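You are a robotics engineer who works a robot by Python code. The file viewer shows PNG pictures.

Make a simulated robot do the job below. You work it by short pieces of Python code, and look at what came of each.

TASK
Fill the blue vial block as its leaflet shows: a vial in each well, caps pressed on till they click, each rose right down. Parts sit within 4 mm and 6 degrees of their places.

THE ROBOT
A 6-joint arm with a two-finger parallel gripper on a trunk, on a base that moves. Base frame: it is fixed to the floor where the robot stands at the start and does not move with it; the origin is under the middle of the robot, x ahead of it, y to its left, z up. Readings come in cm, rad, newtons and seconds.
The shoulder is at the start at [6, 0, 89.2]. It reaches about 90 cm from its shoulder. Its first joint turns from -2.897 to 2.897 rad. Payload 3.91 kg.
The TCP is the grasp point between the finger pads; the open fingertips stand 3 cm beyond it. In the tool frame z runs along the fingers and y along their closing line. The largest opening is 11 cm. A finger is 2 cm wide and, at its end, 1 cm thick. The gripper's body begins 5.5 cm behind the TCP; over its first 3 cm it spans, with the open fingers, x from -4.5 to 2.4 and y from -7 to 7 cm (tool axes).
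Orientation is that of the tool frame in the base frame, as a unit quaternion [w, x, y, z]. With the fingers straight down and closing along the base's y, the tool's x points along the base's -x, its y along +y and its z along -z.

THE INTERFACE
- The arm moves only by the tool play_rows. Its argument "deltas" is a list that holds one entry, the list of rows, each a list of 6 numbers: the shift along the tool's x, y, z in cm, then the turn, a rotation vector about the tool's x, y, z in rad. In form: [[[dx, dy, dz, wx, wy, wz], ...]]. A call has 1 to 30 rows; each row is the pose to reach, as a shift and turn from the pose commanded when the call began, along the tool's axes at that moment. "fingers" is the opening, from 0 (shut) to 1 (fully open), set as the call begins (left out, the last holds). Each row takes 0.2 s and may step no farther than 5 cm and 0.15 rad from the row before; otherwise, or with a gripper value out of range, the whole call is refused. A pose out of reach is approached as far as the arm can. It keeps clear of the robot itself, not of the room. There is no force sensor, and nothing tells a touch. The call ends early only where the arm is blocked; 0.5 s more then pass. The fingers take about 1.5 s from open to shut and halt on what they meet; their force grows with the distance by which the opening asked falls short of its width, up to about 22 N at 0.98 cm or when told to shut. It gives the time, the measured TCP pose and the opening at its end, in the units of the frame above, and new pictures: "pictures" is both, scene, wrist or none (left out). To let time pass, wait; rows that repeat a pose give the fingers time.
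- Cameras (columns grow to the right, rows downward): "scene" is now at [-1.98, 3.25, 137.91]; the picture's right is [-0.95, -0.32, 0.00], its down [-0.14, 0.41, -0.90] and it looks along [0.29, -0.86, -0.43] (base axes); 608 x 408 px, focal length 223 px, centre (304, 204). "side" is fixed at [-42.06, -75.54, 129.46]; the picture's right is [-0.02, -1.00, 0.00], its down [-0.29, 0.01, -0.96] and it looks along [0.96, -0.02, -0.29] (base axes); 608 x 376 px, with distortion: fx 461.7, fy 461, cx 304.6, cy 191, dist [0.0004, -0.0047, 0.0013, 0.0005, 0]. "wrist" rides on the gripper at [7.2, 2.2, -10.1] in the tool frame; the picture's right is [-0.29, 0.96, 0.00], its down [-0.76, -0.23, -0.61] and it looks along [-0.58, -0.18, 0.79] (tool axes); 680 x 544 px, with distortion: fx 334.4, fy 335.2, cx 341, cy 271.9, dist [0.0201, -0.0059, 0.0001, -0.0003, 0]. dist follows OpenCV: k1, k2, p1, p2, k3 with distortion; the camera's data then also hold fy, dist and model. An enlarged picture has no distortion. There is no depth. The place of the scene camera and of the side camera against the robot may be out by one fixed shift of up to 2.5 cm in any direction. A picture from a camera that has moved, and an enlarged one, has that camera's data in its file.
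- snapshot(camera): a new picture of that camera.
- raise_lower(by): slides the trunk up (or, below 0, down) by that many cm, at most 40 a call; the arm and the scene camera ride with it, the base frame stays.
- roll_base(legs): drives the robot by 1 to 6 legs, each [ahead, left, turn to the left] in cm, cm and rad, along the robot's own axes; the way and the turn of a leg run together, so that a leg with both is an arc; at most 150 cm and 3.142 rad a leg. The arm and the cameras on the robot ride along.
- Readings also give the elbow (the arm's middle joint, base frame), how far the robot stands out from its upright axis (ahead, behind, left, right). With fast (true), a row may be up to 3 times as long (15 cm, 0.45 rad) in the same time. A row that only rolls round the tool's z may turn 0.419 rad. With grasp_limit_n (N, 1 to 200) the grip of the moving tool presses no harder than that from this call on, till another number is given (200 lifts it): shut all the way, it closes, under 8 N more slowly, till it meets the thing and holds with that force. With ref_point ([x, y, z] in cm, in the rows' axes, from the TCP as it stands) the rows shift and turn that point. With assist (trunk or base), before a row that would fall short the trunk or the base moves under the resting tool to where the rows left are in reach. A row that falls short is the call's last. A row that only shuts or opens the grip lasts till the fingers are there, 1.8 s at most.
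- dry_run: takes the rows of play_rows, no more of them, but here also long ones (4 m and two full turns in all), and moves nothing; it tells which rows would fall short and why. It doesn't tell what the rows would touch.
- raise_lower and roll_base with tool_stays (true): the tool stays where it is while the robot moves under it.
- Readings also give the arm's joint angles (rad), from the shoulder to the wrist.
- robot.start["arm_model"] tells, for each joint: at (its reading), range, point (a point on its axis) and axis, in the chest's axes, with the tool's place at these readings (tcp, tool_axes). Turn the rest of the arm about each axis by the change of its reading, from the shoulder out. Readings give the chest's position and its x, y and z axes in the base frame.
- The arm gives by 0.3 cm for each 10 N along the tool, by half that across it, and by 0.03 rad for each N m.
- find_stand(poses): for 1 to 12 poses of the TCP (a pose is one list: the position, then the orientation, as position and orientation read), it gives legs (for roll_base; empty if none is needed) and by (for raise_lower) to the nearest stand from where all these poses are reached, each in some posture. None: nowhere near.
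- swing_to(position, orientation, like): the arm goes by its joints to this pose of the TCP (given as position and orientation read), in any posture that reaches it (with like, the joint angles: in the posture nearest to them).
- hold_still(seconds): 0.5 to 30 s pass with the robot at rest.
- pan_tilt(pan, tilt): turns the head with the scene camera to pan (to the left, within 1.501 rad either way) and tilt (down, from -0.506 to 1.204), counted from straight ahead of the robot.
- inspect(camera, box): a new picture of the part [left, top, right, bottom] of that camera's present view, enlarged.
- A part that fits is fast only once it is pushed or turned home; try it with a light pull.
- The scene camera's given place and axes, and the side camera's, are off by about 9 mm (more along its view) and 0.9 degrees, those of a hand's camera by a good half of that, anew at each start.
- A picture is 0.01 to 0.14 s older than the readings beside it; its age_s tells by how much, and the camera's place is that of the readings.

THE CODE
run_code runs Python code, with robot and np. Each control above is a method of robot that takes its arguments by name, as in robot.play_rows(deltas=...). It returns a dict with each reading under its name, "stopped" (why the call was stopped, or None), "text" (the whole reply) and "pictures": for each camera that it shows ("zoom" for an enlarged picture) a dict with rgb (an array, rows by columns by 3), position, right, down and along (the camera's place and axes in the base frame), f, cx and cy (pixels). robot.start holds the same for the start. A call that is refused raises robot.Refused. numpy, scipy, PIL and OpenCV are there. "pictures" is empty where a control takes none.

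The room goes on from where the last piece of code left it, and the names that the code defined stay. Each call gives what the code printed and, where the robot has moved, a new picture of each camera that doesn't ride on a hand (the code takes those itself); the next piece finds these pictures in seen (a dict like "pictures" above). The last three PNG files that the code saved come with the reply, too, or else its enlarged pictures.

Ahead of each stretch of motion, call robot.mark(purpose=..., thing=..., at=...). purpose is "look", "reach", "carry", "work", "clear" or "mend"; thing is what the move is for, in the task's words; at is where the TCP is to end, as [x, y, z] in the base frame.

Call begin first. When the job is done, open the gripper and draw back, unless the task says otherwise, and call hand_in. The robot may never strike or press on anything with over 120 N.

Request:
begin()

```text
The code runs in /workdir/runs/start0.
time_s: 0.0
position: [25.29, -41.36, 113.06]
orientation: [0.0, 0.016, 1.0, 0.0]
finger_gap: 11.0
joint angles: [1.134, 0.464, 0.0, 0.702, 0.0, 1.976, -1.105]
elbow: [11.26, -12.27, 123.03]
trunk travel left (down, up): [-33.2, 25.8]
robot x, y, heading: [0.14, 0.18, -0.004]
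stands out: [30.4, 29.6, 29.6, 48.5]
chest position: [-0.11, 0.02, 89.18]
chest axes: [[1.0, 0.0, -0.0001], [0.0, 1.0, 0.0005], [0.0001, -0.0005, 1.0]]
head pan, tilt: [-1.248, 0.443]
at 0 s; pictures: scene, side
```

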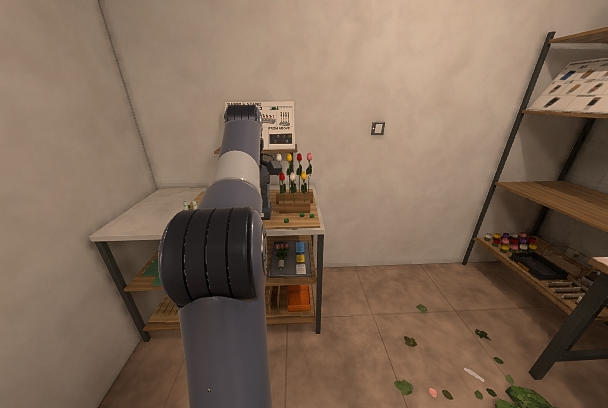

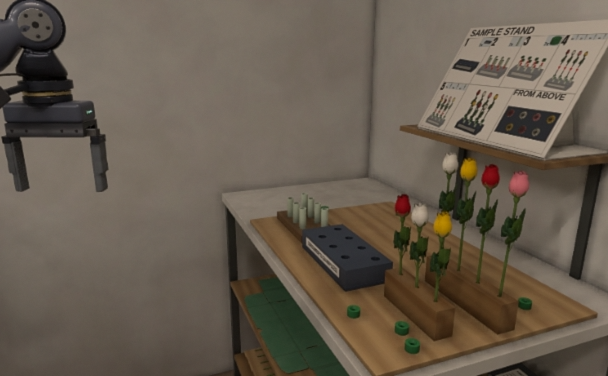

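```python
from PIL import Image
import json
print(robot.start.keys())
print(robot.start['text'] if 'text' in robot.start else '')
print(robot.start['arm_model'])
for k,v in robot.start['pictures'].items():
    print(k,{a:b for a,b in v.items() if a!='rgb'})
r=robot.inspect(camera='side',box=[410,10,608,170])
print(r['text'])
r2=robot.inspect(camera='side',box=[260,170,420,310])
r3=robot.inspect(camera='side',box=[330,140,560,370])
```

```text
dict_keys(['stopped', 'text', 'time_s', 'position', 'orientation', 'finger_gap', 'joint angles', 'elbow', 'trunk travel left (down, up)', 'robot x, y, heading', 'stands out', 'chest position', 'chest axes', 'head pan, tilt', 'pictures', 'arm_model'])
time_s: 0.0
position: [25.29, -41.36, 113.06]
orientation: [0.0, 0.016, 1.0, 0.0]
finger_gap: 11.0
joint angles: [1.134, 0.464, 0.0, 0.702, 0.0, 1.976, -1.105]
elbow: [11.26, -12.27, 123.03]
trunk travel left (down, up): [-33.2, 25.8]
robot x, y, heading: [0.14, 0.18, -0.004]
stands out: [30.4, 29.6, 29.6, 48.5]
chest position: [-0.11, 0.02, 89.18]
chest axes: [[1.0, 0.0, -0.0001], [0.0, 1.0, 0.0005], [0.0001, -0.0005, 1.0]]
head pan, tilt: [-1.248, 0.443]
{'at': [1.13464, 0.46338, 0.0, 0.70162, -0.00017, 1.97641, -1.10392], 'range': [[-2.86234, 2.86234], [-1.46608, 2.05949], [0.0, 0.0], [0.03491, 2.6529], [-2.86234, 2.86234], [-2.00713, 2.00713], [-3.00197, 3.00197]], 'point': [[5.99, 0.03, -16.55], [5.99, 0.04, 0.02], [8.05, -4.38, 9.79], [11.73, -12.26, 33.92], [16.4, -22.29, 35.42], [25.27, -41.31, 44.44], [25.27, -41.31, 37.44]], 'axis': [[0.0001, -0.0005, -1.0], [0.9064, 0.4225, -0.0001], [0.0, 0.0, 0.0], [0.9064, 0.4225, -0.0001], [0.3882, -0.8326, 0.3951], [0.9064, 0.4225, -0.0002], [0.0001, -0.0006, -1.0]], 'slides': [False, False, False, False, False, False, False], 'tcp': [25.27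, -41.32, 23.94], 'tool_axes': [[-0.9995, 0.0306, -0.0001], [0.0306, 0.9995, -0.0006], [0.0001, -0.0006, -1.0]]}
scene {'position': array([ -1.98,   3.25, 137.91]), 'right': array([-0.9483, -0.3173,  0.    ]), 'down': array([-0.1365,  0.4079, -0.9028]), 'along': array([ 0.2865, -0.8561, -0.4302]), 'f': 223.2, 'cx': 304.0, 'cy': 204.0, 'age_s': 0.052}
wrist {'position': array([ 18.2 , -39.07, 123.13]), 'right': array([ 3.188e-01,  9.478e-01, -9.000e-04]), 'down': array([ 0.7534, -0.2528,  0.6071]), 'along': array([ 0.5751, -0.1942, -0.7947]), 'f': 334.4, 'cx': 341.0, 'cy': 271.9, 'fy': 335.2, 'dist': array([ 0.0201, -0.0059,  0.0001, -0.0003,  0.    ]), 'model': 'radial', 'age_s': 0.029}
side {'position': array([-42.06, -75.54, 129.46]), 'right': array([-0.0177, -0.9998,  0.    ]), 'down': array([-0.286 ,  0.0051, -0.9582]), 'along': array([ 0.9581, -0.0169, -0.286 ]), 'f': 461.7, 'cx': 304.6, 'cy': 191.0, 'fy': 461.0, 'dist': array([ 0.0004, -0.0047,  0.0013,  0.0005,  0.    ]), 'model': 'radial', 'age_s': 0.056}
2.35 times; it has an f, cx and cy of its own
at 0 s; pictures: 002_zoom.png, 003_zoom.png, 004_zoom.png
```

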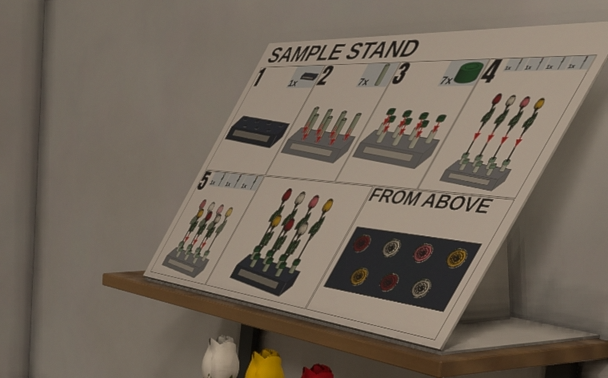

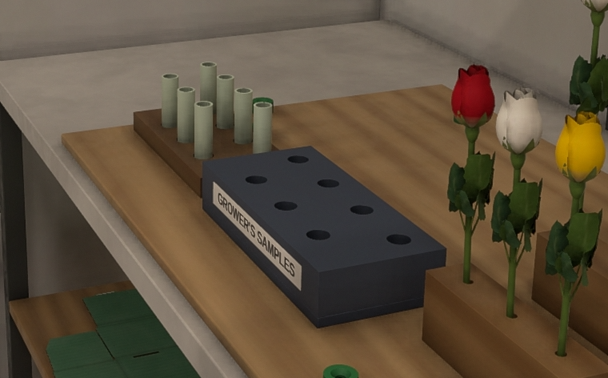

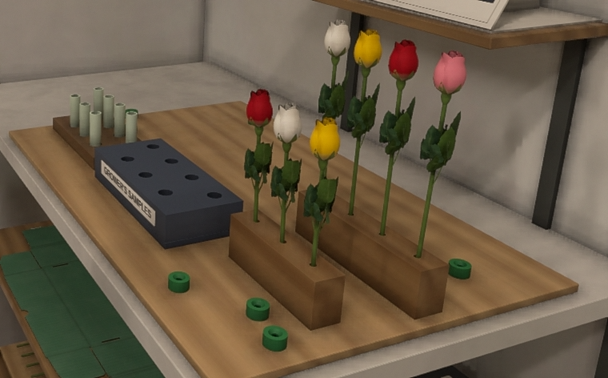

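```python
r=robot.inspect(camera='scene',box=[210,90,330,170])
r=robot.inspect(camera='scene',box=[170,140,340,250])
r=robot.snapshot(camera='wrist')
Image.fromarray(r['pictures']['wrist']['rgb']).save('w.png')
import os; print(os.listdir('.'))
```

```text
['now.json', '.link', '.new', '.mark', 'w.png', '.shown', 'printed.txt', 'pics']
at 0 s; pictures: w.png
```

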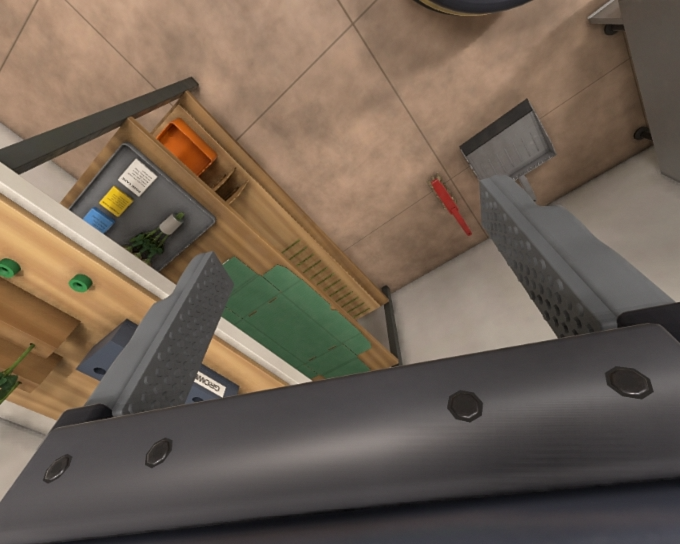

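```python
r=robot.inspect(camera='side',box=[450,20,560,90])
r=robot.inspect(camera='side',box=[520,20,608,100])
r=robot.inspect(camera='side',box=[420,70,570,160])
```

```text
at 0 s; pictures: 008_zoom.png, 009_zoom.png, 010_zoom.png
```

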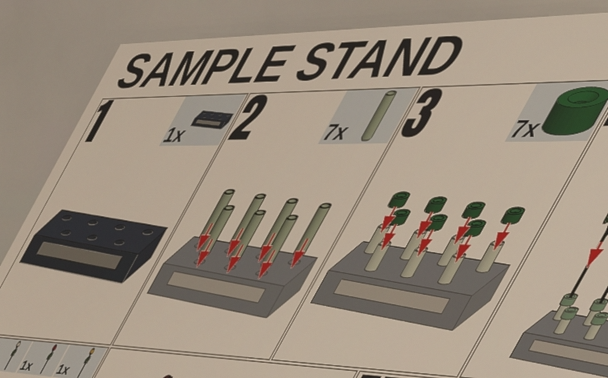

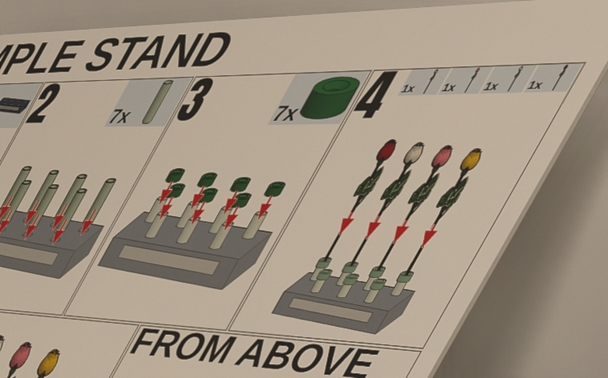

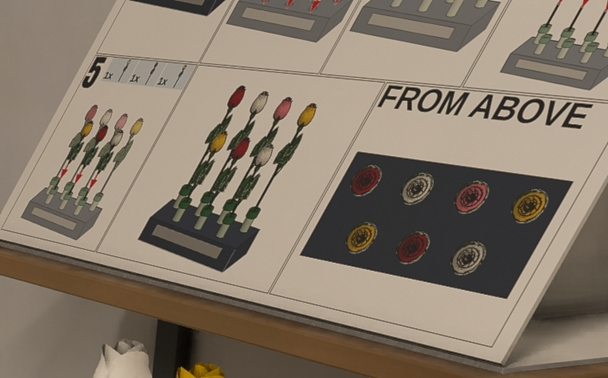

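```python
print(os.listdir('pics'))
r=robot.inspect(camera='scene',box=[210,90,330,170])
r=robot.inspect(camera='scene',box=[230,140,340,240])
r=robot.inspect(camera='scene',box=[130,160,250,250])
print(r['pictures']['zoom'].keys())
```

```text
['001_scene.png', '007_wrist.png', '004_zoom.png', '008_zoom.png', '000_scene.png', '003_zoom.json', '005_zoom.png', '007_wrist.json', '002_zoom.json', '000_wrist.json', '000_scene.json', '001_side.png', '001_side.json', '010_zoom.json', '008_zoom.json', '009_zoom.png', '000_wrist.png', '006_zoom.json', '006_zoom.png', '004_zoom.json', '000_side.json', '010_zoom.png', '003_zoom.png', '009_zoom.json', '002_zoom.png', '005_zoom.json', '001_scene.json', '000_side.png']
dict_keys(['position', 'right', 'down', 'along', 'f', 'cx', 'cy', 'age_s', 'rgb'])
at 0 s; pictures: 011_zoom.png, 012_zoom.png, 013_zoom.png
```

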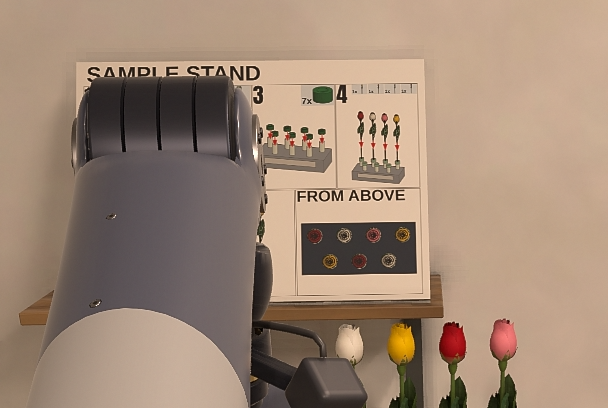

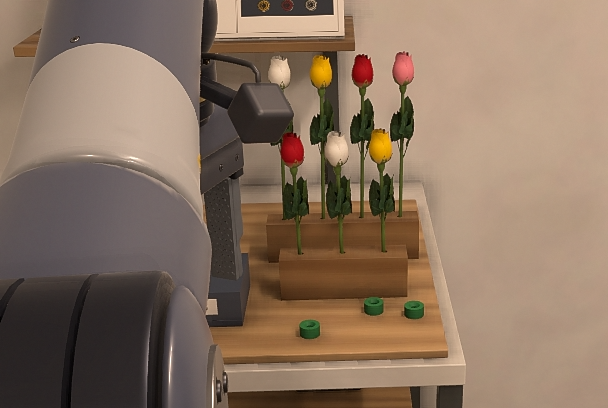

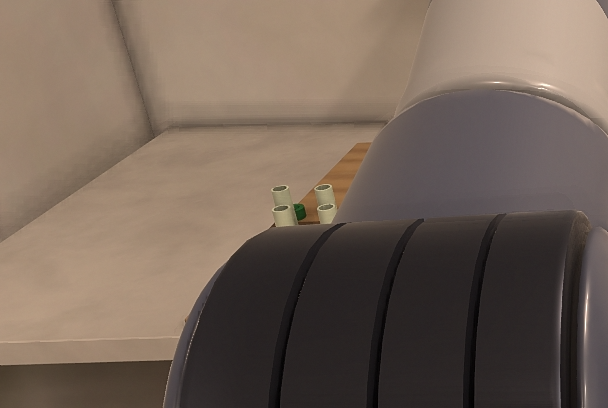

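```python
import cv2, json
from scipy.spatial.transform import Rotation as Rot
def cam_load(name):
    d=json.load(open('pics/'+name+'.json'))
    return d
print(cam_load('004_zoom')); print(cam_load('012_zoom'));print(cam_load('007_wrist'))
def camR(c): return np.array([c['right'],c['down'],c['along']],float).T
def ray(c,u,v):
    fx=c['f']; fy=c.get('fy',fx) or fx
    if c.get('dist') is not None:
        K=np.array([[fx,0,c['cx']],[0,fy,c['cy']],[0,0,1.]])
        x,y=cv2.undistortPoints(np.array([[[u,v]]],float),K,np.array(c['dist'],float))[0,0]
    else:
        x,y=(u-c['cx'])/fx,(v-c['cy'])/fy
    d=camR(c)@np.array([x,y,1.]); return np.array(c['position'],float),d/np.linalg.norm(d)
def proj(c,P):
    P=np.atleast_2d(np.array(P,float)); q=(P-np.array(c['position']))@camR(c)
    x=q[:,0]/q[:,2]; y=q[:,1]/q[:,2]
    fx=c['f']; fy=c.get('fy',fx) or fx
    if c.get('dist') is not None:
        k1,k2,p1,p2,k3=c['dist']; r2=x*x+y*y; s=1+k1*r2+k2*r2*r2+k3*r2**3
        x,y=x*s+2*p1*x*y+p2*(r2+2*x*x), y*s+p1*(r2+2*y*y)+2*p2*x*y
    return np.c_[fx*x+c['cx'],fy*y+c['cy']]
def tri(rays):
    A=np.zeros((3,3));b=np.zeros(3)
    for o,d in rays:
        M=np.eye(3)-np.outer(d,d);A+=M;b+=M@o
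    P=np.linalg.solve(A,b)
    return P,[float(np.linalg.norm((np.eye(3)-np.outer(d,d))@(P-o))) for o,d in rays]
def onz(c,u,v,z):
    o,d=ray(c,u,v); return o+d*(z-o[2])/d[2]
np.set_printoptions(precision=2,suppress=True,linewidth=160)
```

```text
{'position': [-42.06, -75.54, 129.46], 'right': [-0.0177, -0.9998, 0.0], 'down': [-0.286, 0.0051, -0.9582], 'along': [0.9581, -0.0169, -0.286], 'f': 757.2, 'cx': 98.5, 'cy': 84.0, 'age_s': 0.056}
{'position': [-1.98, 3.25, 137.91], 'right': [-0.9483, -0.3173, 0.0], 'down': [-0.1365, 0.4079, -0.9028], 'along': [0.2865, -0.8561, -0.4302], 'f': 910.7, 'cx': 381.5, 'cy': 261.1, 'age_s': 0.052}
{'position': [18.2, -39.07, 123.13], 'right': [0.3188, 0.9478, -0.0009], 'down': [0.7534, -0.2528, 0.6071], 'along': [0.5751, -0.1942, -0.7947], 'f': 334.4, 'cx': 341.0, 'cy': 271.9, 'fy': 335.2, 'dist': [0.0201, -0.0059, 0.0001, -0.0003, 0], 'model': 'radial', 'age_s': 0.029}
at 0 s; pictures: none, as the robot has not moved
```

```python
s4=cam_load('004_zoom'); c12=cam_load('012_zoom'); s3=cam_load('003_zoom'); c13=cam_load('013_zoom')
pts={'Lwhite':((337,37),(279,71)),'Lyel':((368,48),(320,71)),'Lred':((403,59),(362,70)),'Lpink':((450,72),(403,68)),
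'Sred':((259,107),(292,150)),'Swh':((287,124),(336,149)),'Syel':((325,139),(380,147)),
'capA':((179,277),(309,324)),'capB':((258,304),(373,302)),'capC':((275,333),(414,305)),
'holeSr':((257,221),(300,253)),'holeSw':((283,242),(342,252)),'holeSy':((314,265),(384,251)),
'holeLy':((352,214),(323,218)),'holeLr':((383,235),(362,217)),'holeLp':((420,257),(400,216)),
'boardcorner':((578,288),(417,201)),'blockFR':((165,247),(243,325))}
for k,(a,b) in pts.items():
    P,e=tri([ray(s4,*a),ray(c12,*b)]); print(k,P,np.round(e,2))
```

```text
Lwhite [  49.27 -106.83  108.33] [0.19 0.19]
Lyel [  44.21 -108.9   108.2 ] [0.23 0.23]
Lred [  38.96 -110.92  108.25] [0.25 0.25]
Lpink [  34.14 -113.98  108.14] [0.3 0.3]
Sred [ 43.03 -96.15 101.32] [0.21 0.21]
Swh [ 37.91 -98.22 101.17] [0.38 0.38]
Syel [  33.05 -101.02  101.13] [0.31 0.31]
capA [ 37.34 -86.61  82.3 ] [0.46 0.46]
capB [ 31.82 -94.8   82.14] [0.48 0.48]
capC [ 26.44 -95.42  82.22] [0.56 0.56]
holeSr [ 42.75 -96.78  86.72] [0.39 0.39]
holeSw [ 37.52 -98.71  86.71] [0.46 0.46]
holeSy [  32.37 -100.87   86.65] [0.47 0.47]
holeLy [  44.48 -109.19   86.63] [0.32 0.32]
holeLr [  39.16 -111.14   86.6 ] [0.43 0.43]
holeLp [  34.12 -113.46   86.5 ] [0.44 0.44]
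boardcorner [  37.82 -135.1    80.1 ] [0.54 0.54]
blockFR [ 46.09 -85.81  81.25] [0.25 0.25]
at 0 s; pictures: none, as the robot has not moved
```

```python
def zoom(cam,cx,cy,w=101,name=None):
    W,H={'side':(608,376),'scene':(608,408),'wrist':(680,544)}[cam]
    h=w*H/W
    l=min(max(cx-w/2,0),W-w); t=min(max(cy-h/2,0),H-h)
    r=robot.inspect(camera=cam,box=[float(l),float(t),float(l+w),float(t+h)])
    p=r['pictures']['zoom']
    if name: 
        Image.fromarray(p['rgb']).save(name+'.png'); Z[name]=p
    return p
Z={}
p=zoom('side',308,215,name='s_vials'); print(p['f'],p['cx'],p['cy'],p['rgb'].shape)
p=zoom('side',348,256,name='s_block')
p=zoom('side',390,325,name='s_caps')
```

```text
2780.9 283.5 44.0 (378, 608, 3)
at 0 s; pictures: s_vials.png, s_block.png, s_caps.png
```

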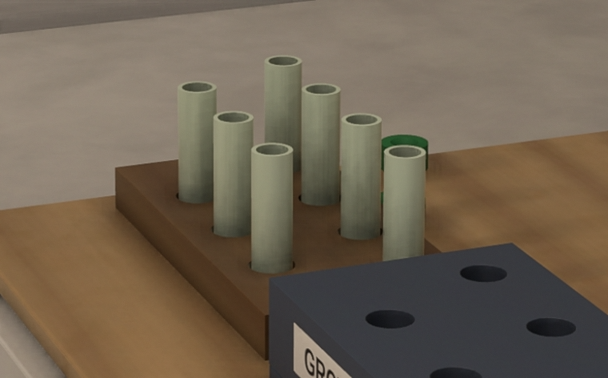

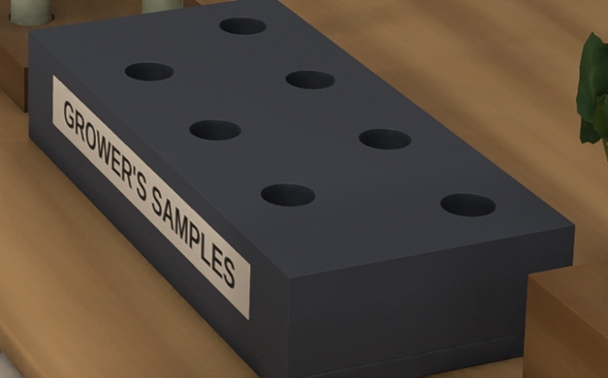

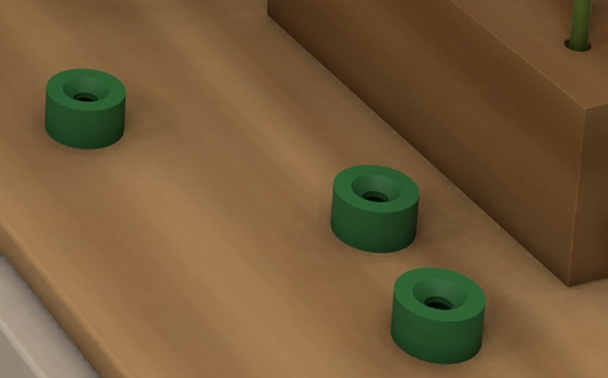

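```python
p=zoom('side',425,245,w=190,name='s_short')
p=zoom('side',485,225,w=260,name='s_long')
p=zoom('side',510,295,w=101,name='s_capD')
```

```text
at 0 s; pictures: s_short.png, s_long.png, s_capD.png
```

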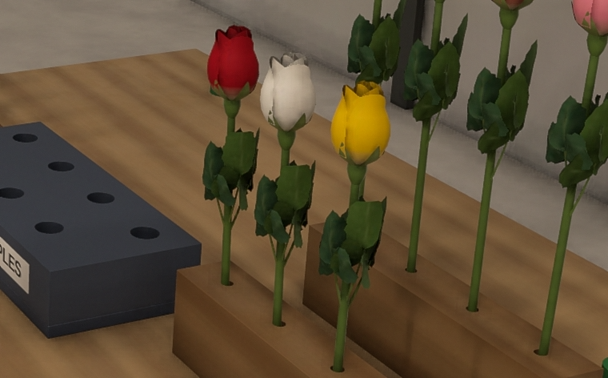

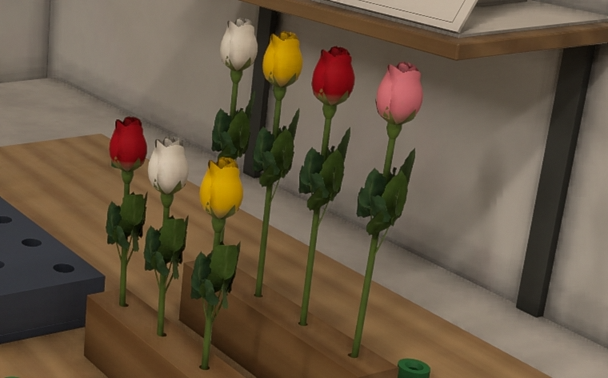

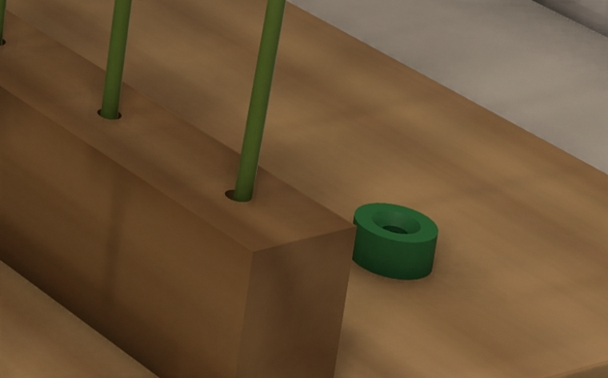

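```python
zb=80.5
sb=Z['s_block']; sv=Z['s_vials']; sc=Z['s_caps']
side0=robot.start['pictures']['side']; scene0=robot.start['pictures']['scene']
# block height from the front right vertical edge
Pb=onz(s3,319,328,zb); print('block FR bottom',Pb)
def height_at(c,u,v,P):
    o,d=ray(c,u,v); t=((P[:2]-o[:2])@d[:2])/(d[:2]@d[:2]); return o+d*t
print('top',height_at(s3,319,269,Pb))
zt=height_at(s3,319,269,Pb)[2]
th=np.radians(21.5); U=np.array([np.cos(th),np.sin(th),0]); V=np.array([np.sin(th),-np.cos(th),0])
def uv(P): return np.array([P@U,P@V,P[2]])
for n,q in dict(B1=(242,26),B2=(310,79),B3=(385,139),B4=(468,205),F1=(149,71),F2=(215,130),F3=(288,195),cFL=(28,31),cFR=(289,278),cBR=(575,225)).items():
    P=onz(sb,*q,zt); print(n,P,uv(P))
Pr=onz(sv,268,360,zb); print(Pr,height_at(sv,268,314,Pr)); zr=height_at(sv,268,314,Pr)[2]
for n,(q,t) in dict(f1=((197,196),(197,87)),f2=((233,231),(233,117)),f3=((272,266),(272,149)),b2=((320,200),(321,89)),b3=((361,232),(361,119))).items():
    P=onz(sv,*q,zr); print(n,P,uv(P),height_at(sv,*t,P))
for n,q in dict(boardFL=(252,218),boardFR=(411,371),boardBR=(596,317),boardBL=(395,203)).items():
    P=onz(side0,*q,zb); print(n,P,uv(P))
for n,q in dict(tFL=(222,193),tF=(375,374),tBL=(369,177)).items():
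    P=onz(side0,*q,zb-1); print(n,P,uv(P))
P,e=tri([ray(side0,545,171),ray(scene0,297,151)]); print('shelf FR',P,uv(P),e)
for n,q in dict(tFR=(324,228),tFL=(89,237),tBR=(315,186)).items():
    P=onz(scene0,*q,zb-1); print(n,P,uv(P))
```

```text
block FR bottom [ 46.37 -85.89  80.5 ]
top [ 46.39 -85.76  85.65]
B1 [ 69.97 -86.12  85.65] [ 33.54 105.77  85.65]
B2 [ 63.96 -88.4   85.65] [ 27.11 105.69  85.65]
B3 [ 57.81 -90.65  85.65] [ 20.56 105.53  85.65]
B4 [ 51.73 -92.9   85.65] [ 14.09 105.4   85.65]
F1 [ 64.94 -81.83  85.65] [30.43 99.93 85.65]
F2 [ 58.8  -84.09  85.65] [23.89 99.79 85.65]
F3 [ 52.72 -86.34  85.65] [17.41 99.66 85.65]
cFL [ 69.54 -76.88  85.65] [36.53 97.01 85.65]
cFR [ 45.89 -85.68  85.65] [11.3  96.54 85.65]
cBR [ 49.97 -96.51  85.65] [ 11.12 108.1   85.65]
[ 72.71 -76.87  80.5 ] [ 72.71 -76.88  82.7 ]
f1 [ 88.24 -73.54  82.7 ] [ 55.15 100.76  82.7 ] [ 88.25 -73.59  88.38]
f2 [ 83.25 -75.33  82.7 ] [ 49.85 100.6   82.7 ] [ 83.25 -75.36  88.46]
f3 [ 78.58 -77.13  82.7 ] [ 44.85 100.57  82.7 ] [ 78.58 -77.14  88.43]
b2 [ 87.55 -79.63  82.7 ] [ 52.27 106.18  82.7 ] [ 87.55 -79.66  88.46]
b3 [ 83.   -81.46  82.7 ] [ 47.37 106.21  82.7 ] [ 83.01 -81.42  88.4 ]
boardFL [ 92.95 -61.61  80.5 ] [63.9  91.39 80.5 ]
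boardFR [ 20.49 -93.73  80.5 ] [-15.28  94.72  80.5 ]
boardBR [  35.69 -133.34   80.5 ] [-15.66 137.14  80.5 ]
boardBL [ 107.11 -109.     80.5 ] [ 59.71 140.67  80.5 ]
tFL [123.26 -47.64  79.5 ] [97.23 89.5  79.5 ]
tF [ 21.13 -88.08  79.5 ] [-12.62  89.69  79.5 ]
tBL [ 145.49 -105.98   79.5 ] [ 96.53 151.92  79.5 ]
shelf FR [  45.13 -124.34  108.02] [ -3.58 132.23 108.02] [0.6844061934093991, 0.684406193409439]
tFR [ 18.72 -89.88  79.5 ] [-15.52  90.48  79.5 ]
tFL [120.27 -47.54  79.5 ] [94.48 88.31 79.5 ]
tBR [  39.  -144.6   79.5] [-16.7  148.83  79.5 ]
at 0 s; pictures: none, as the robot has not moved
```

```python
w0=cam_load('007_wrist')
for n,q in dict(red1=(435,180),red2=(468,233),pan1=(462,148),pan2=(527,100),legL=(390,292),legR=(192,88),base=(470,14),cart=(605,30)).items():
    P=onz(w0,*q,0); print(n,P,uv(P))
for n,q in dict(capE=(405,143),capF=(405,196)).items():
    P=onz(sv,*q,82.2); print(n,P,uv(P))
P=onz(Z['s_capD'],396,222,82.2);print('capD',P,uv(P))
for n,q in dict(A=(85,88),B=(376,188),C=(440,293)).items():
    P=onz(sc,*q,82.2); print(n,P,uv(P))
for n,q in dict(A=(80,281),B=(8,266)).items():
    P=onz(w0,*q,82.2); print('wrist',n,P,uv(P))
p=zoom('wrist',170,360,w=340,name='w1')
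p=zoom('side',322,216,w=60,name='s_e')
p=zoom('side',300,300,w=200,name='s_low')
```

```text
red1 [ 76.95 -21.05   0.  ] [63.88 47.78  0.  ]
red2 [104.81 -11.45   0.  ] [93.32 49.07  0.  ]
pan1 [ 68.1  -10.02   0.  ] [59.69 34.28  0.  ]
pan2 [59.24 11.9  -0.  ] [59.48 10.64 -0.  ]
legL [126.48 -50.52   0.  ] [99.16 93.36  0.  ]
legR [ 20.88 -91.11   0.  ] [-13.96  92.42   0.  ]
base [30.29 -3.81  0.  ] [26.79 14.64  0.  ]
cart [47.02 33.52  0.  ] [ 56.03 -13.96   0.  ]
capE [ 97.77 -84.46  82.2 ] [ 60.02 114.41  82.2 ]
capF [ 89.46 -83.96  82.2 ] [ 52.47 110.91  82.2 ]
capD [  39.15 -120.96   82.2 ] [ -7.9  126.89  82.2 ]
A [ 36.82 -86.4   82.2 ] [ 2.59 93.88 82.2 ]
B [ 30.98 -94.49  82.2 ] [-5.81 99.27 82.2 ]
C [ 25.69 -95.14  82.2 ] [-10.96  97.94  82.2 ]
wrist A [ 36.57 -88.17  82.2 ] [ 1.71 95.44 82.2 ]
wrist B [ 30.88 -96.05  82.2 ] [ -6.48 100.68  82.2 ]
at 0 s; pictures: w1.png, s_e.png, s_low.png
```

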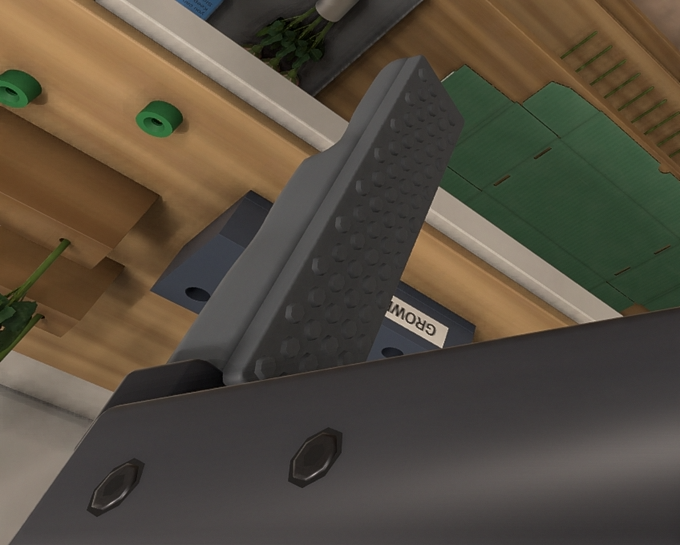

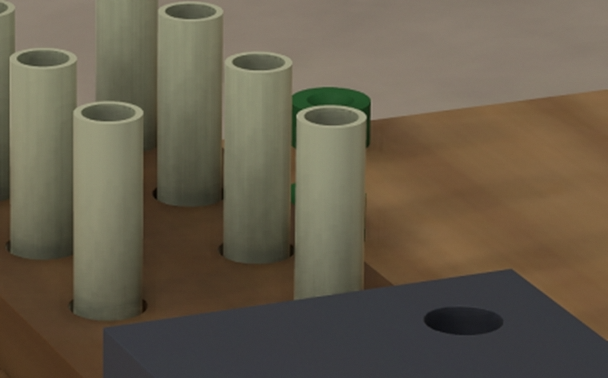

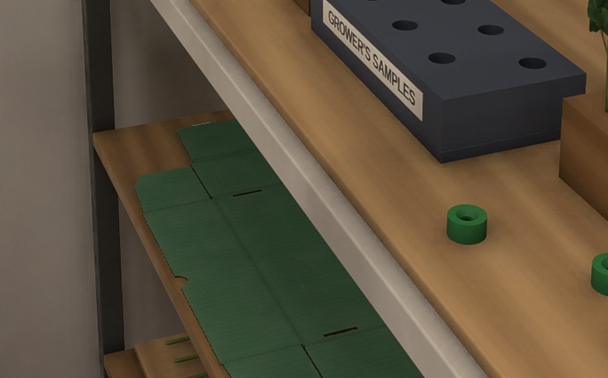

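```python
LOG=[]
def rd(r):
    global cur
    cur=r; LOG.append({k:v for k,v in r.items() if k not in('pictures',)})
    return r
robot.mark(purpose='reach',thing='vials',at=[66.3,-85.4,113.1])
r=rd(robot.roll_base(legs=[[41.0,-44.0,0.0]]))
print(r['text'])
def snap(cam,name):
    r=robot.snapshot(camera=cam); p=r['pictures'][cam]; p['tcp']=np.array(cur['position']); p['q']=np.array(cur['orientation']); p['gap']=cur['finger_gap']
    Z[name]=p; Image.fromarray(p['rgb']).save(name+'.png'); return p
p=snap('wrist','w2'); print({k:v for k,v in p.items() if k!='rgb'})
```

```text
time_s: 3.4
position: [65.83, -85.37, 113.1]
orientation: [0.0, 0.016, 1.0, 0.0]
finger_gap: 11.0
joint angles: [1.134, 0.464, 0.0, 0.702, 0.0, 1.977, -1.105]
elbow: [52.45, -56.3, 122.93]
trunk travel left (down, up): [-33.2, 25.8]
robot x, y, heading: [40.87, -43.88, 0.004]
stands out: [30.4, 29.6, 29.6, 48.4]
chest position: [40.71, -43.94, 89.21]
chest axes: [[1.0, -0.0001, 0.0], [0.0001, 1.0, 0.0003], [0.0, -0.0003, 1.0]]
head pan, tilt: [-1.248, 0.443]
{'position': array([ 58.75, -82.98, 123.34]), 'right': array([0.32, 0.95, 0.  ]), 'down': array([ 0.75, -0.25,  0.61]), 'along': array([ 0.58, -0.19, -0.79]), 'f': 334.4, 'cx': 341.0, 'cy': 271.9, 'fy': 335.2, 'dist': array([ 0.02, -0.01,  0.  , -0.  ,  0.  ]), 'model': 'radial', 'age_s': 0.035, 'tcp': array([ 65.83, -85.37, 113.1 ]), 'q': array([0.  , 0.02, 1.  , 0.  ]), 'gap': 11.0}
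at 3 s; pictures: scene, side, w2.png
```

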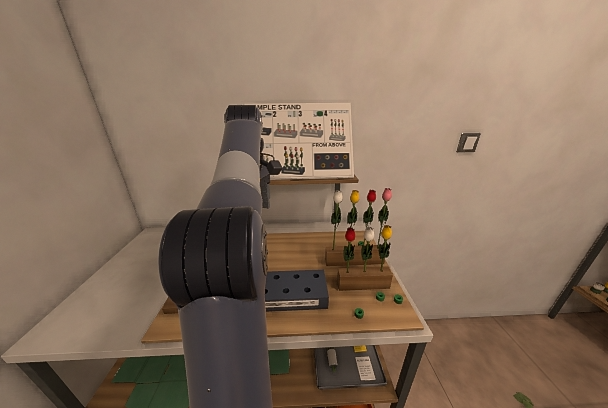

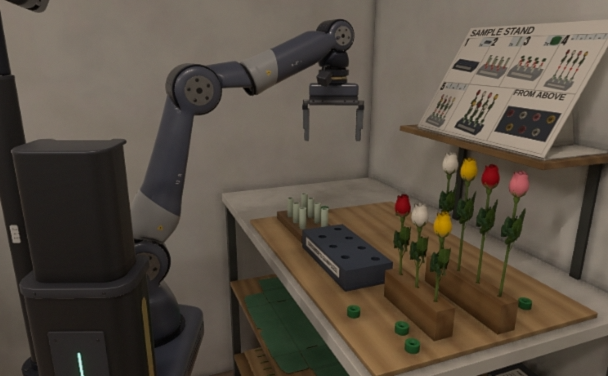

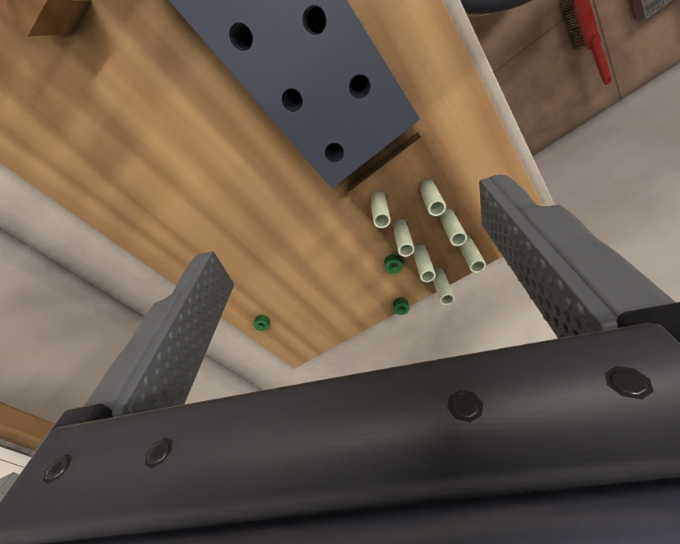

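```python
def zoom(cam,cx,cy,w=101,name=None,save=True):
    W,H={'side':(608,376),'scene':(608,408),'wrist':(680,544)}[cam]
    h=w*H/W
    l=min(max(cx-w/2,0),W-w); t=min(max(cy-h/2,0),H-h)
    r=robot.inspect(camera=cam,box=[float(l),float(t),float(l+w),float(t+h)])
    p=r['pictures']['zoom']; p['tcp']=np.array(cur['position']); p['q']=np.array(cur['orientation']); p['gap']=cur['finger_gap']; p['cam']=cam; p['k']=len(LOG)-1
    if name: 
        Z[name]=p
        if save: Image.fromarray(p['rgb']).save(name+'.png')
    return p
w2=Z['w2']
for n,q in dict(G=(262,322),E=(401,306),F=(394,264)).items():
    P=onz(w2,*q,82.2); print(n,P,uv(P))
p=zoom('wrist',425,245,w=180,name='w2_vials')
p=zoom('wrist',310,90,w=240,name='w2_block')
p=zoom('scene',305,140,w=120,name='c2_leaf')
```

```text
G [  94.55 -109.56   82.2 ] [ 47.82 136.59  82.2 ]
E [ 98.58 -85.75  82.2 ] [ 60.29 115.91  82.2 ]
F [ 89.7  -84.88  82.2 ] [ 52.35 111.85  82.2 ]
at 3 s; pictures: w2_vials.png, w2_block.png, c2_leaf.png
```

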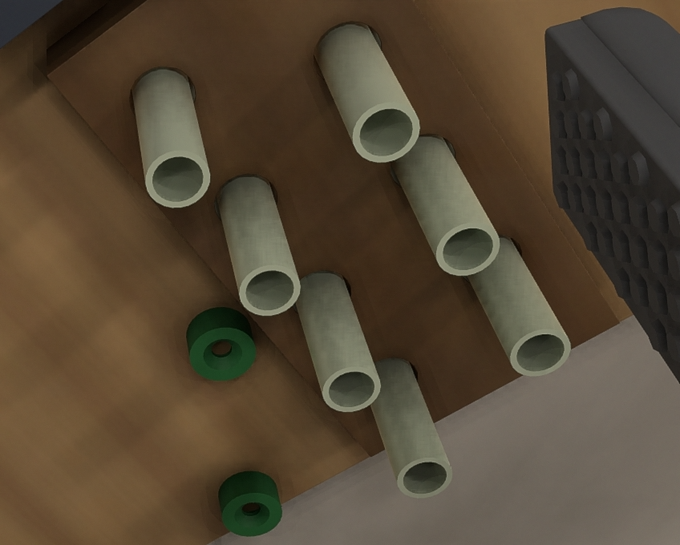

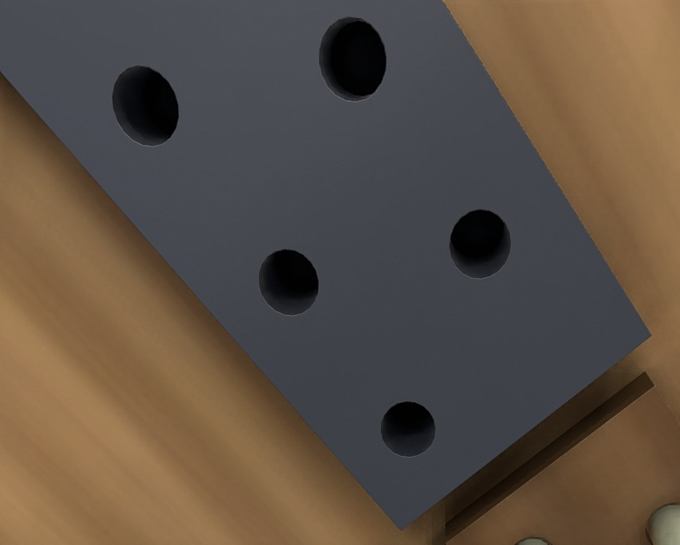

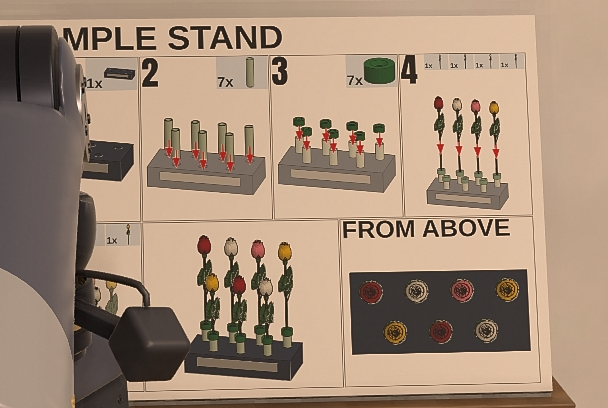

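```python
P=onz(side0,400,127,108); print('shelf FL',P,uv(P))
p=zoom('wrist',215,275,w=113,name='w2_fl')
p=zoom('wrist',500,205,w=113,name='w2_fr')
p=zoom('side',333,112,w=110,name='s2_hand')
def Rq(q): return Rot.from_quat([q[1],q[2],q[3],q[0]]).as_matrix()
R=Rq(cur['orientation']); T=np.array(cur['position'])
for nm in ['w2_fl','w2_fr','s2_hand']:
    print(nm,Z[nm]['position'],[ (x,y,proj(Z[nm],T+R@np.array([x,y,3]))[0].round(0).tolist()) for x in(-1,1) for y in(-5.5,5.5)])
for nm in ['w2','w2_fl','w2_fr','w2_vials']:
    print(np.array2string(R.T@(Z[nm]['position']-T),precision=3), np.array2string((R.T@camR(Z[nm])).T.ravel(),precision=4))
print(open('now.json').read()[:1500])
```

```text
shelf FL [  97.5  -107.01  108.  ] [ 51.49 135.3  108.  ]
w2_fl [ 58.75 -82.98 123.34] [(-1, -5.5, [491.0, 244.0]), (-1, 5.5, [1864.0, -106.0]), (1, -5.5, [369.0, 44.0]), (1, 5.5, [1843.0, -364.0])]
w2_fr [ 58.75 -82.98 123.34] [(-1, -5.5, [-1228.0, 666.0]), (-1, 5.5, [147.0, 316.0]), (1, -5.5, [-1350.0, 465.0]), (1, 5.5, [126.0, 56.0])]
s2_hand [-42.06 -75.54 129.46] [(-1, -5.5, [458.0, 333.0]), (-1, 5.5, [203.0, 333.0]), (1, -5.5, [463.0, 342.0]), (1, 5.5, [204.0, 341.0])]
[  7.153   2.162 -10.24 ] [-0.2886  0.9574 -0.0005 -0.7605 -0.2297 -0.6073 -0.5815 -0.1749  0.7945]
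[  7.153   2.162 -10.24 ] [-0.2886  0.9574 -0.0005 -0.7605 -0.2297 -0.6073 -0.5815 -0.1749  0.7945]
[  7.153   2.162 -10.24 ] [-0.2886  0.9574 -0.0005 -0.7605 -0.2297 -0.6073 -0.5815 -0.1749  0.7945]
[  7.153   2.162 -10.24 ] [-0.2886  0.9574 -0.0005 -0.7605 -0.2297 -0.6073 -0.5815 -0.1749  0.7945]
{"scene": "pics/025_scene", "side": "pics/025_side"}
at 3 s; pictures: w2_fl.png, w2_fr.png, s2_hand.png
```

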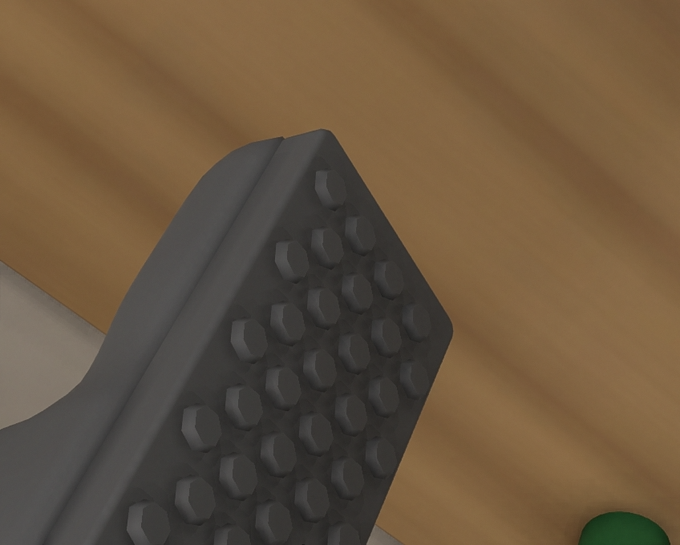

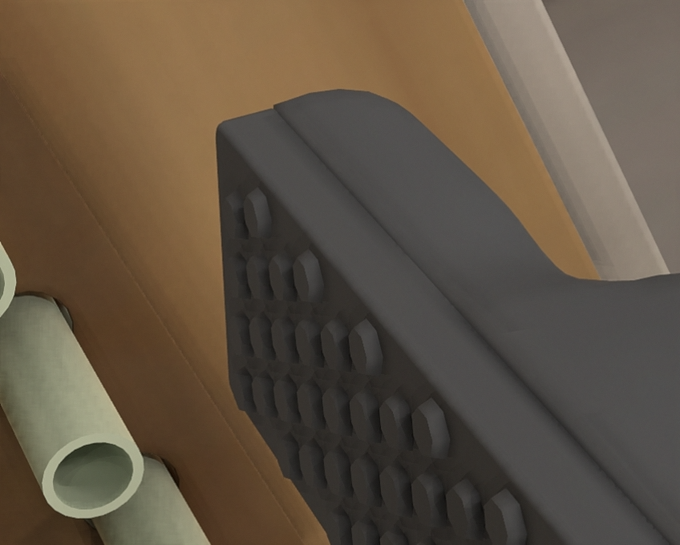

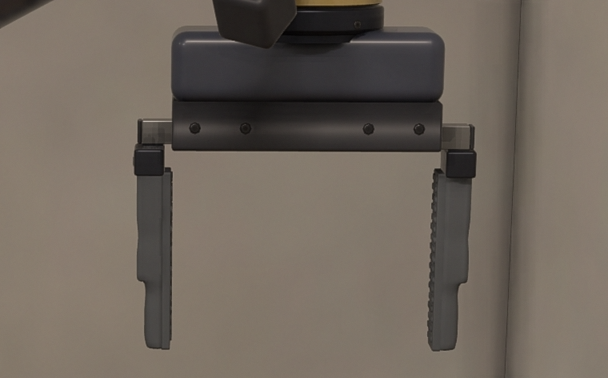

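```python
from scipy.optimize import least_squares
from scipy.ndimage import map_coordinates, gaussian_filter
def circ3(P,r,n=120,nrm=None):
    a=np.linspace(0,2*np.pi,n,endpoint=False)
    return np.array(P)+r*np.c_[np.cos(a),np.sin(a),0*a]
def fit_circle(c,P0,r0,pol=1,search=(10,5,3),chan=None,mask=None,fixr=False,sig=0.8):
    img=c['rgb'].astype(float)
    g=img.mean(2) if chan is None else img@np.array(chan,float)
    g=gaussian_filter(np.log(np.maximum(g,0)+12),sig)
    x=np.array([P0[0],P0[1],r0],float); z=P0[2]
    for s in search:
        q=proj(c,circ3([x[0],x[1],z],x[2])); t=np.roll(q,-1,0)-np.roll(q,1,0); nn=np.c_[t[:,1],-t[:,0]]; nn/=np.linalg.norm(nn,axis=1)[:,None]
        if np.mean(np.sum(nn*(q-q.mean(0)),1))<0: nn=-nn
        ss=np.arange(-s,s+.01,.25)
        S=q[:,None,:]+ss[None,:,None]*nn[:,None,:]
        pr=map_coordinates(g,[S[...,1]-PO,S[...,0]-PO],order=1,mode='nearest')
        d=np.gradient(pr,axis=1)*4; d=d*pol if pol else abs(d)
        k=d.argmax(1); w=d.max(1); E=q+ss[k][:,None]*nn
        ok=(w>max(0.012,0.15*np.median(w)))&(k>0)&(k<len(ss)-1)&(q[:,0]>2)&(q[:,1]>2)&(q[:,0]<g.shape[1]-2)&(q[:,1]<g.shape[0]-2)
        if mask is not None: ok&=mask(E,q.mean(0))
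        if ok.sum()<15: return None
        def res(y):
            qq=proj(c,circ3([y[0],y[1],z],r0 if fixr else y[2])); return np.r_[np.sum((qq-E)*nn,1)[ok],(y[2]-r0)*1e-3]
        o=least_squares(res,x,loss='cauchy',f_scale=max(0.5,s/6)); x=o.x
    e=res(x)[:-1]; P=np.array([x[0],x[1],z])
    return dict(P=P,r=x[2],px=proj(c,P)[0],inl=float((abs(e)<0.8).sum()/120),rms=float(np.median(abs(e))),E=E[ok])
PO=0.5  # pixel (0,0) covers 0..1
def draw(c,fits,name,scale=1):
    im=c['rgb'].copy()
    for f in fits:
        if f is None: continue
        for q in proj(c,circ3(f['P'],f['r'],24)): cv2.circle(im,(int(q[0]),int(q[1])),1,(255,0,0),-1)
    if name: Image.fromarray(im).save(name+'.png')
    return im
OBS=[]  # (landmark, camera dict, px, angular radius, sigma px)
def addobs(n,c,f,sig=0.5):
    OBS.append(dict(n=n,c={k:v for k,v in c.items() if k!='rgb'},px=np.array(f['px']),ar=(f['r']/np.linalg.norm(f['P']-c['position']) if 'r' in f else None),sig=sig))
for nm in ['s_vials','s_block','s_caps','s_capD']: Z[nm]['cam']='side'; Z[nm]['k']=-1
man={'w2_vials':(88.4,0.66,dict(vb1=(177,179),vb2=(269,290),vb3=(351,388),vb4=(424,476),vf1=(385,131),vf2=(467,249),vf3=(540,352))),
's_vials':(88.4,0.66,dict(vb1=(405,152),vb2=(361,119),vb3=(321,89),vb4=(283,61),vf1=(272,149),vf2=(233,117),vf3=(197,87))),
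'w2_block':(85.6,0.95,dict(B1=(408,429),B2=(289,282),B3=(146,105),F1=(480,243),F2=(352,58))),
's_block':(85.6,0.95,dict(B1=(242,26),B2=(310,79),B3=(385,139),B4=(468,205),F1=(149,71),F2=(215,130),F3=(288,195)))}
ims=[]
for nm,(z,r0,d) in man.items():
    c=Z[nm]; fs=[]
    for n,q in d.items():
        f=fit_circle(c,onz(c,*q,z),r0,search=(3,2.5,2)); fs.append(f)
        print(nm,n,f['P'],round(f['r'],3),f['px'],round(f['inl'],2)); addobs(n,c,f)
    ims.append(draw(c,fs,None))
Image.fromarray(np.vstack([np.hstack([ims[0],ims[2]]),np.pad(np.hstack([ims[1],ims[3]]),((0,0),(0,144),(0,0)))])).save('o.png')
p=zoom('scene',295,285,w=101,name='c2_block')
p=zoom('scene',378,303,w=101,name='c2_caps')
```

```text
w2_vials vb1 [ 78.41 -84.5   88.4 ] 0.782 [177.84 179.61] 1.0
w2_vials vb2 [ 83.4  -82.65  88.4 ] 0.781 [269.8  290.75] 1.0
w2_vials vb3 [ 88.4  -80.79  88.4 ] 0.782 [351.58 389.68] 1.0
w2_vials vb4 [ 93.42 -78.94  88.4 ] 0.785 [424.75 478.24] 1.0
w2_vials vf1 [ 78.87 -78.13  88.4 ] 0.784 [386.14 132.82] 1.0
w2_vials vf2 [ 83.87 -76.27  88.4 ] 0.783 [467.88 249.54] 1.0
w2_vials vf3 [ 88.87 -74.4   88.4 ] 0.785 [540.39 353.01] 1.0
s_vials vb1 [ 78.1  -83.22  88.4 ] 0.723 [405.02 152.12] 1.0
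s_vials vb2 [ 82.89 -81.45  88.4 ] 0.722 [361.58 119.6 ] 1.0
s_vials vb3 [ 87.67 -79.68  88.4 ] 0.724 [321.1   89.37] 1.0
s_vials vb4 [ 92.45 -77.91  88.4 ] 0.723 [283.23  61.01] 1.0
s_vials vf1 [ 78.55 -77.16  88.4 ] 0.723 [272.21 149.73] 1.0
s_vials vf2 [ 83.33 -75.39  88.4 ] 0.725 [233.49 117.42] 1.0
s_vials vf3 [ 88.12 -73.62  88.4 ] 0.717 [197.34  87.23] 1.0
w2_block B1 [ 70.04 -87.55  85.6 ] 1.058 [408.13 429.71] 1.0
w2_block B2 [ 63.74 -89.89  85.6 ] 1.058 [288.62 283.  ] 1.0
w2_block B3 [ 57.43 -92.1   85.6 ] 0.943 [148.38 104.23] 0.44
w2_block F1 [ 64.77 -83.02  85.6 ] 1.058 [480.11 244.77] 0.98
w2_block F2 [ 58.42 -85.37  85.6 ] 1.022 [352.17  57.91] 0.45
s_block B1 [ 70.07 -86.18  85.6 ] 1.0 [242.87  26.08] 0.99
s_block B2 [ 63.98 -88.43  85.6 ] 1.003 [310.47  79.79] 0.99
s_block B3 [ 57.91 -90.68  85.6 ] 1.005 [385.09 139.06] 1.0
s_block B4 [ 51.83 -92.93  85.6 ] 1.006 [468.17 204.95] 1.0
s_block F1 [ 64.98 -81.85  85.6 ] 1.005 [149.37  71.63] 1.0
s_block F2 [ 58.91 -84.12  85.6 ] 1.008 [215.18 129.98] 1.0
s_block F3 [ 52.82 -86.37  85.6 ] 1.006 [288.11 194.98] 1.0
at 3 s; pictures: o.png, c2_block.png, c2_caps.png
```

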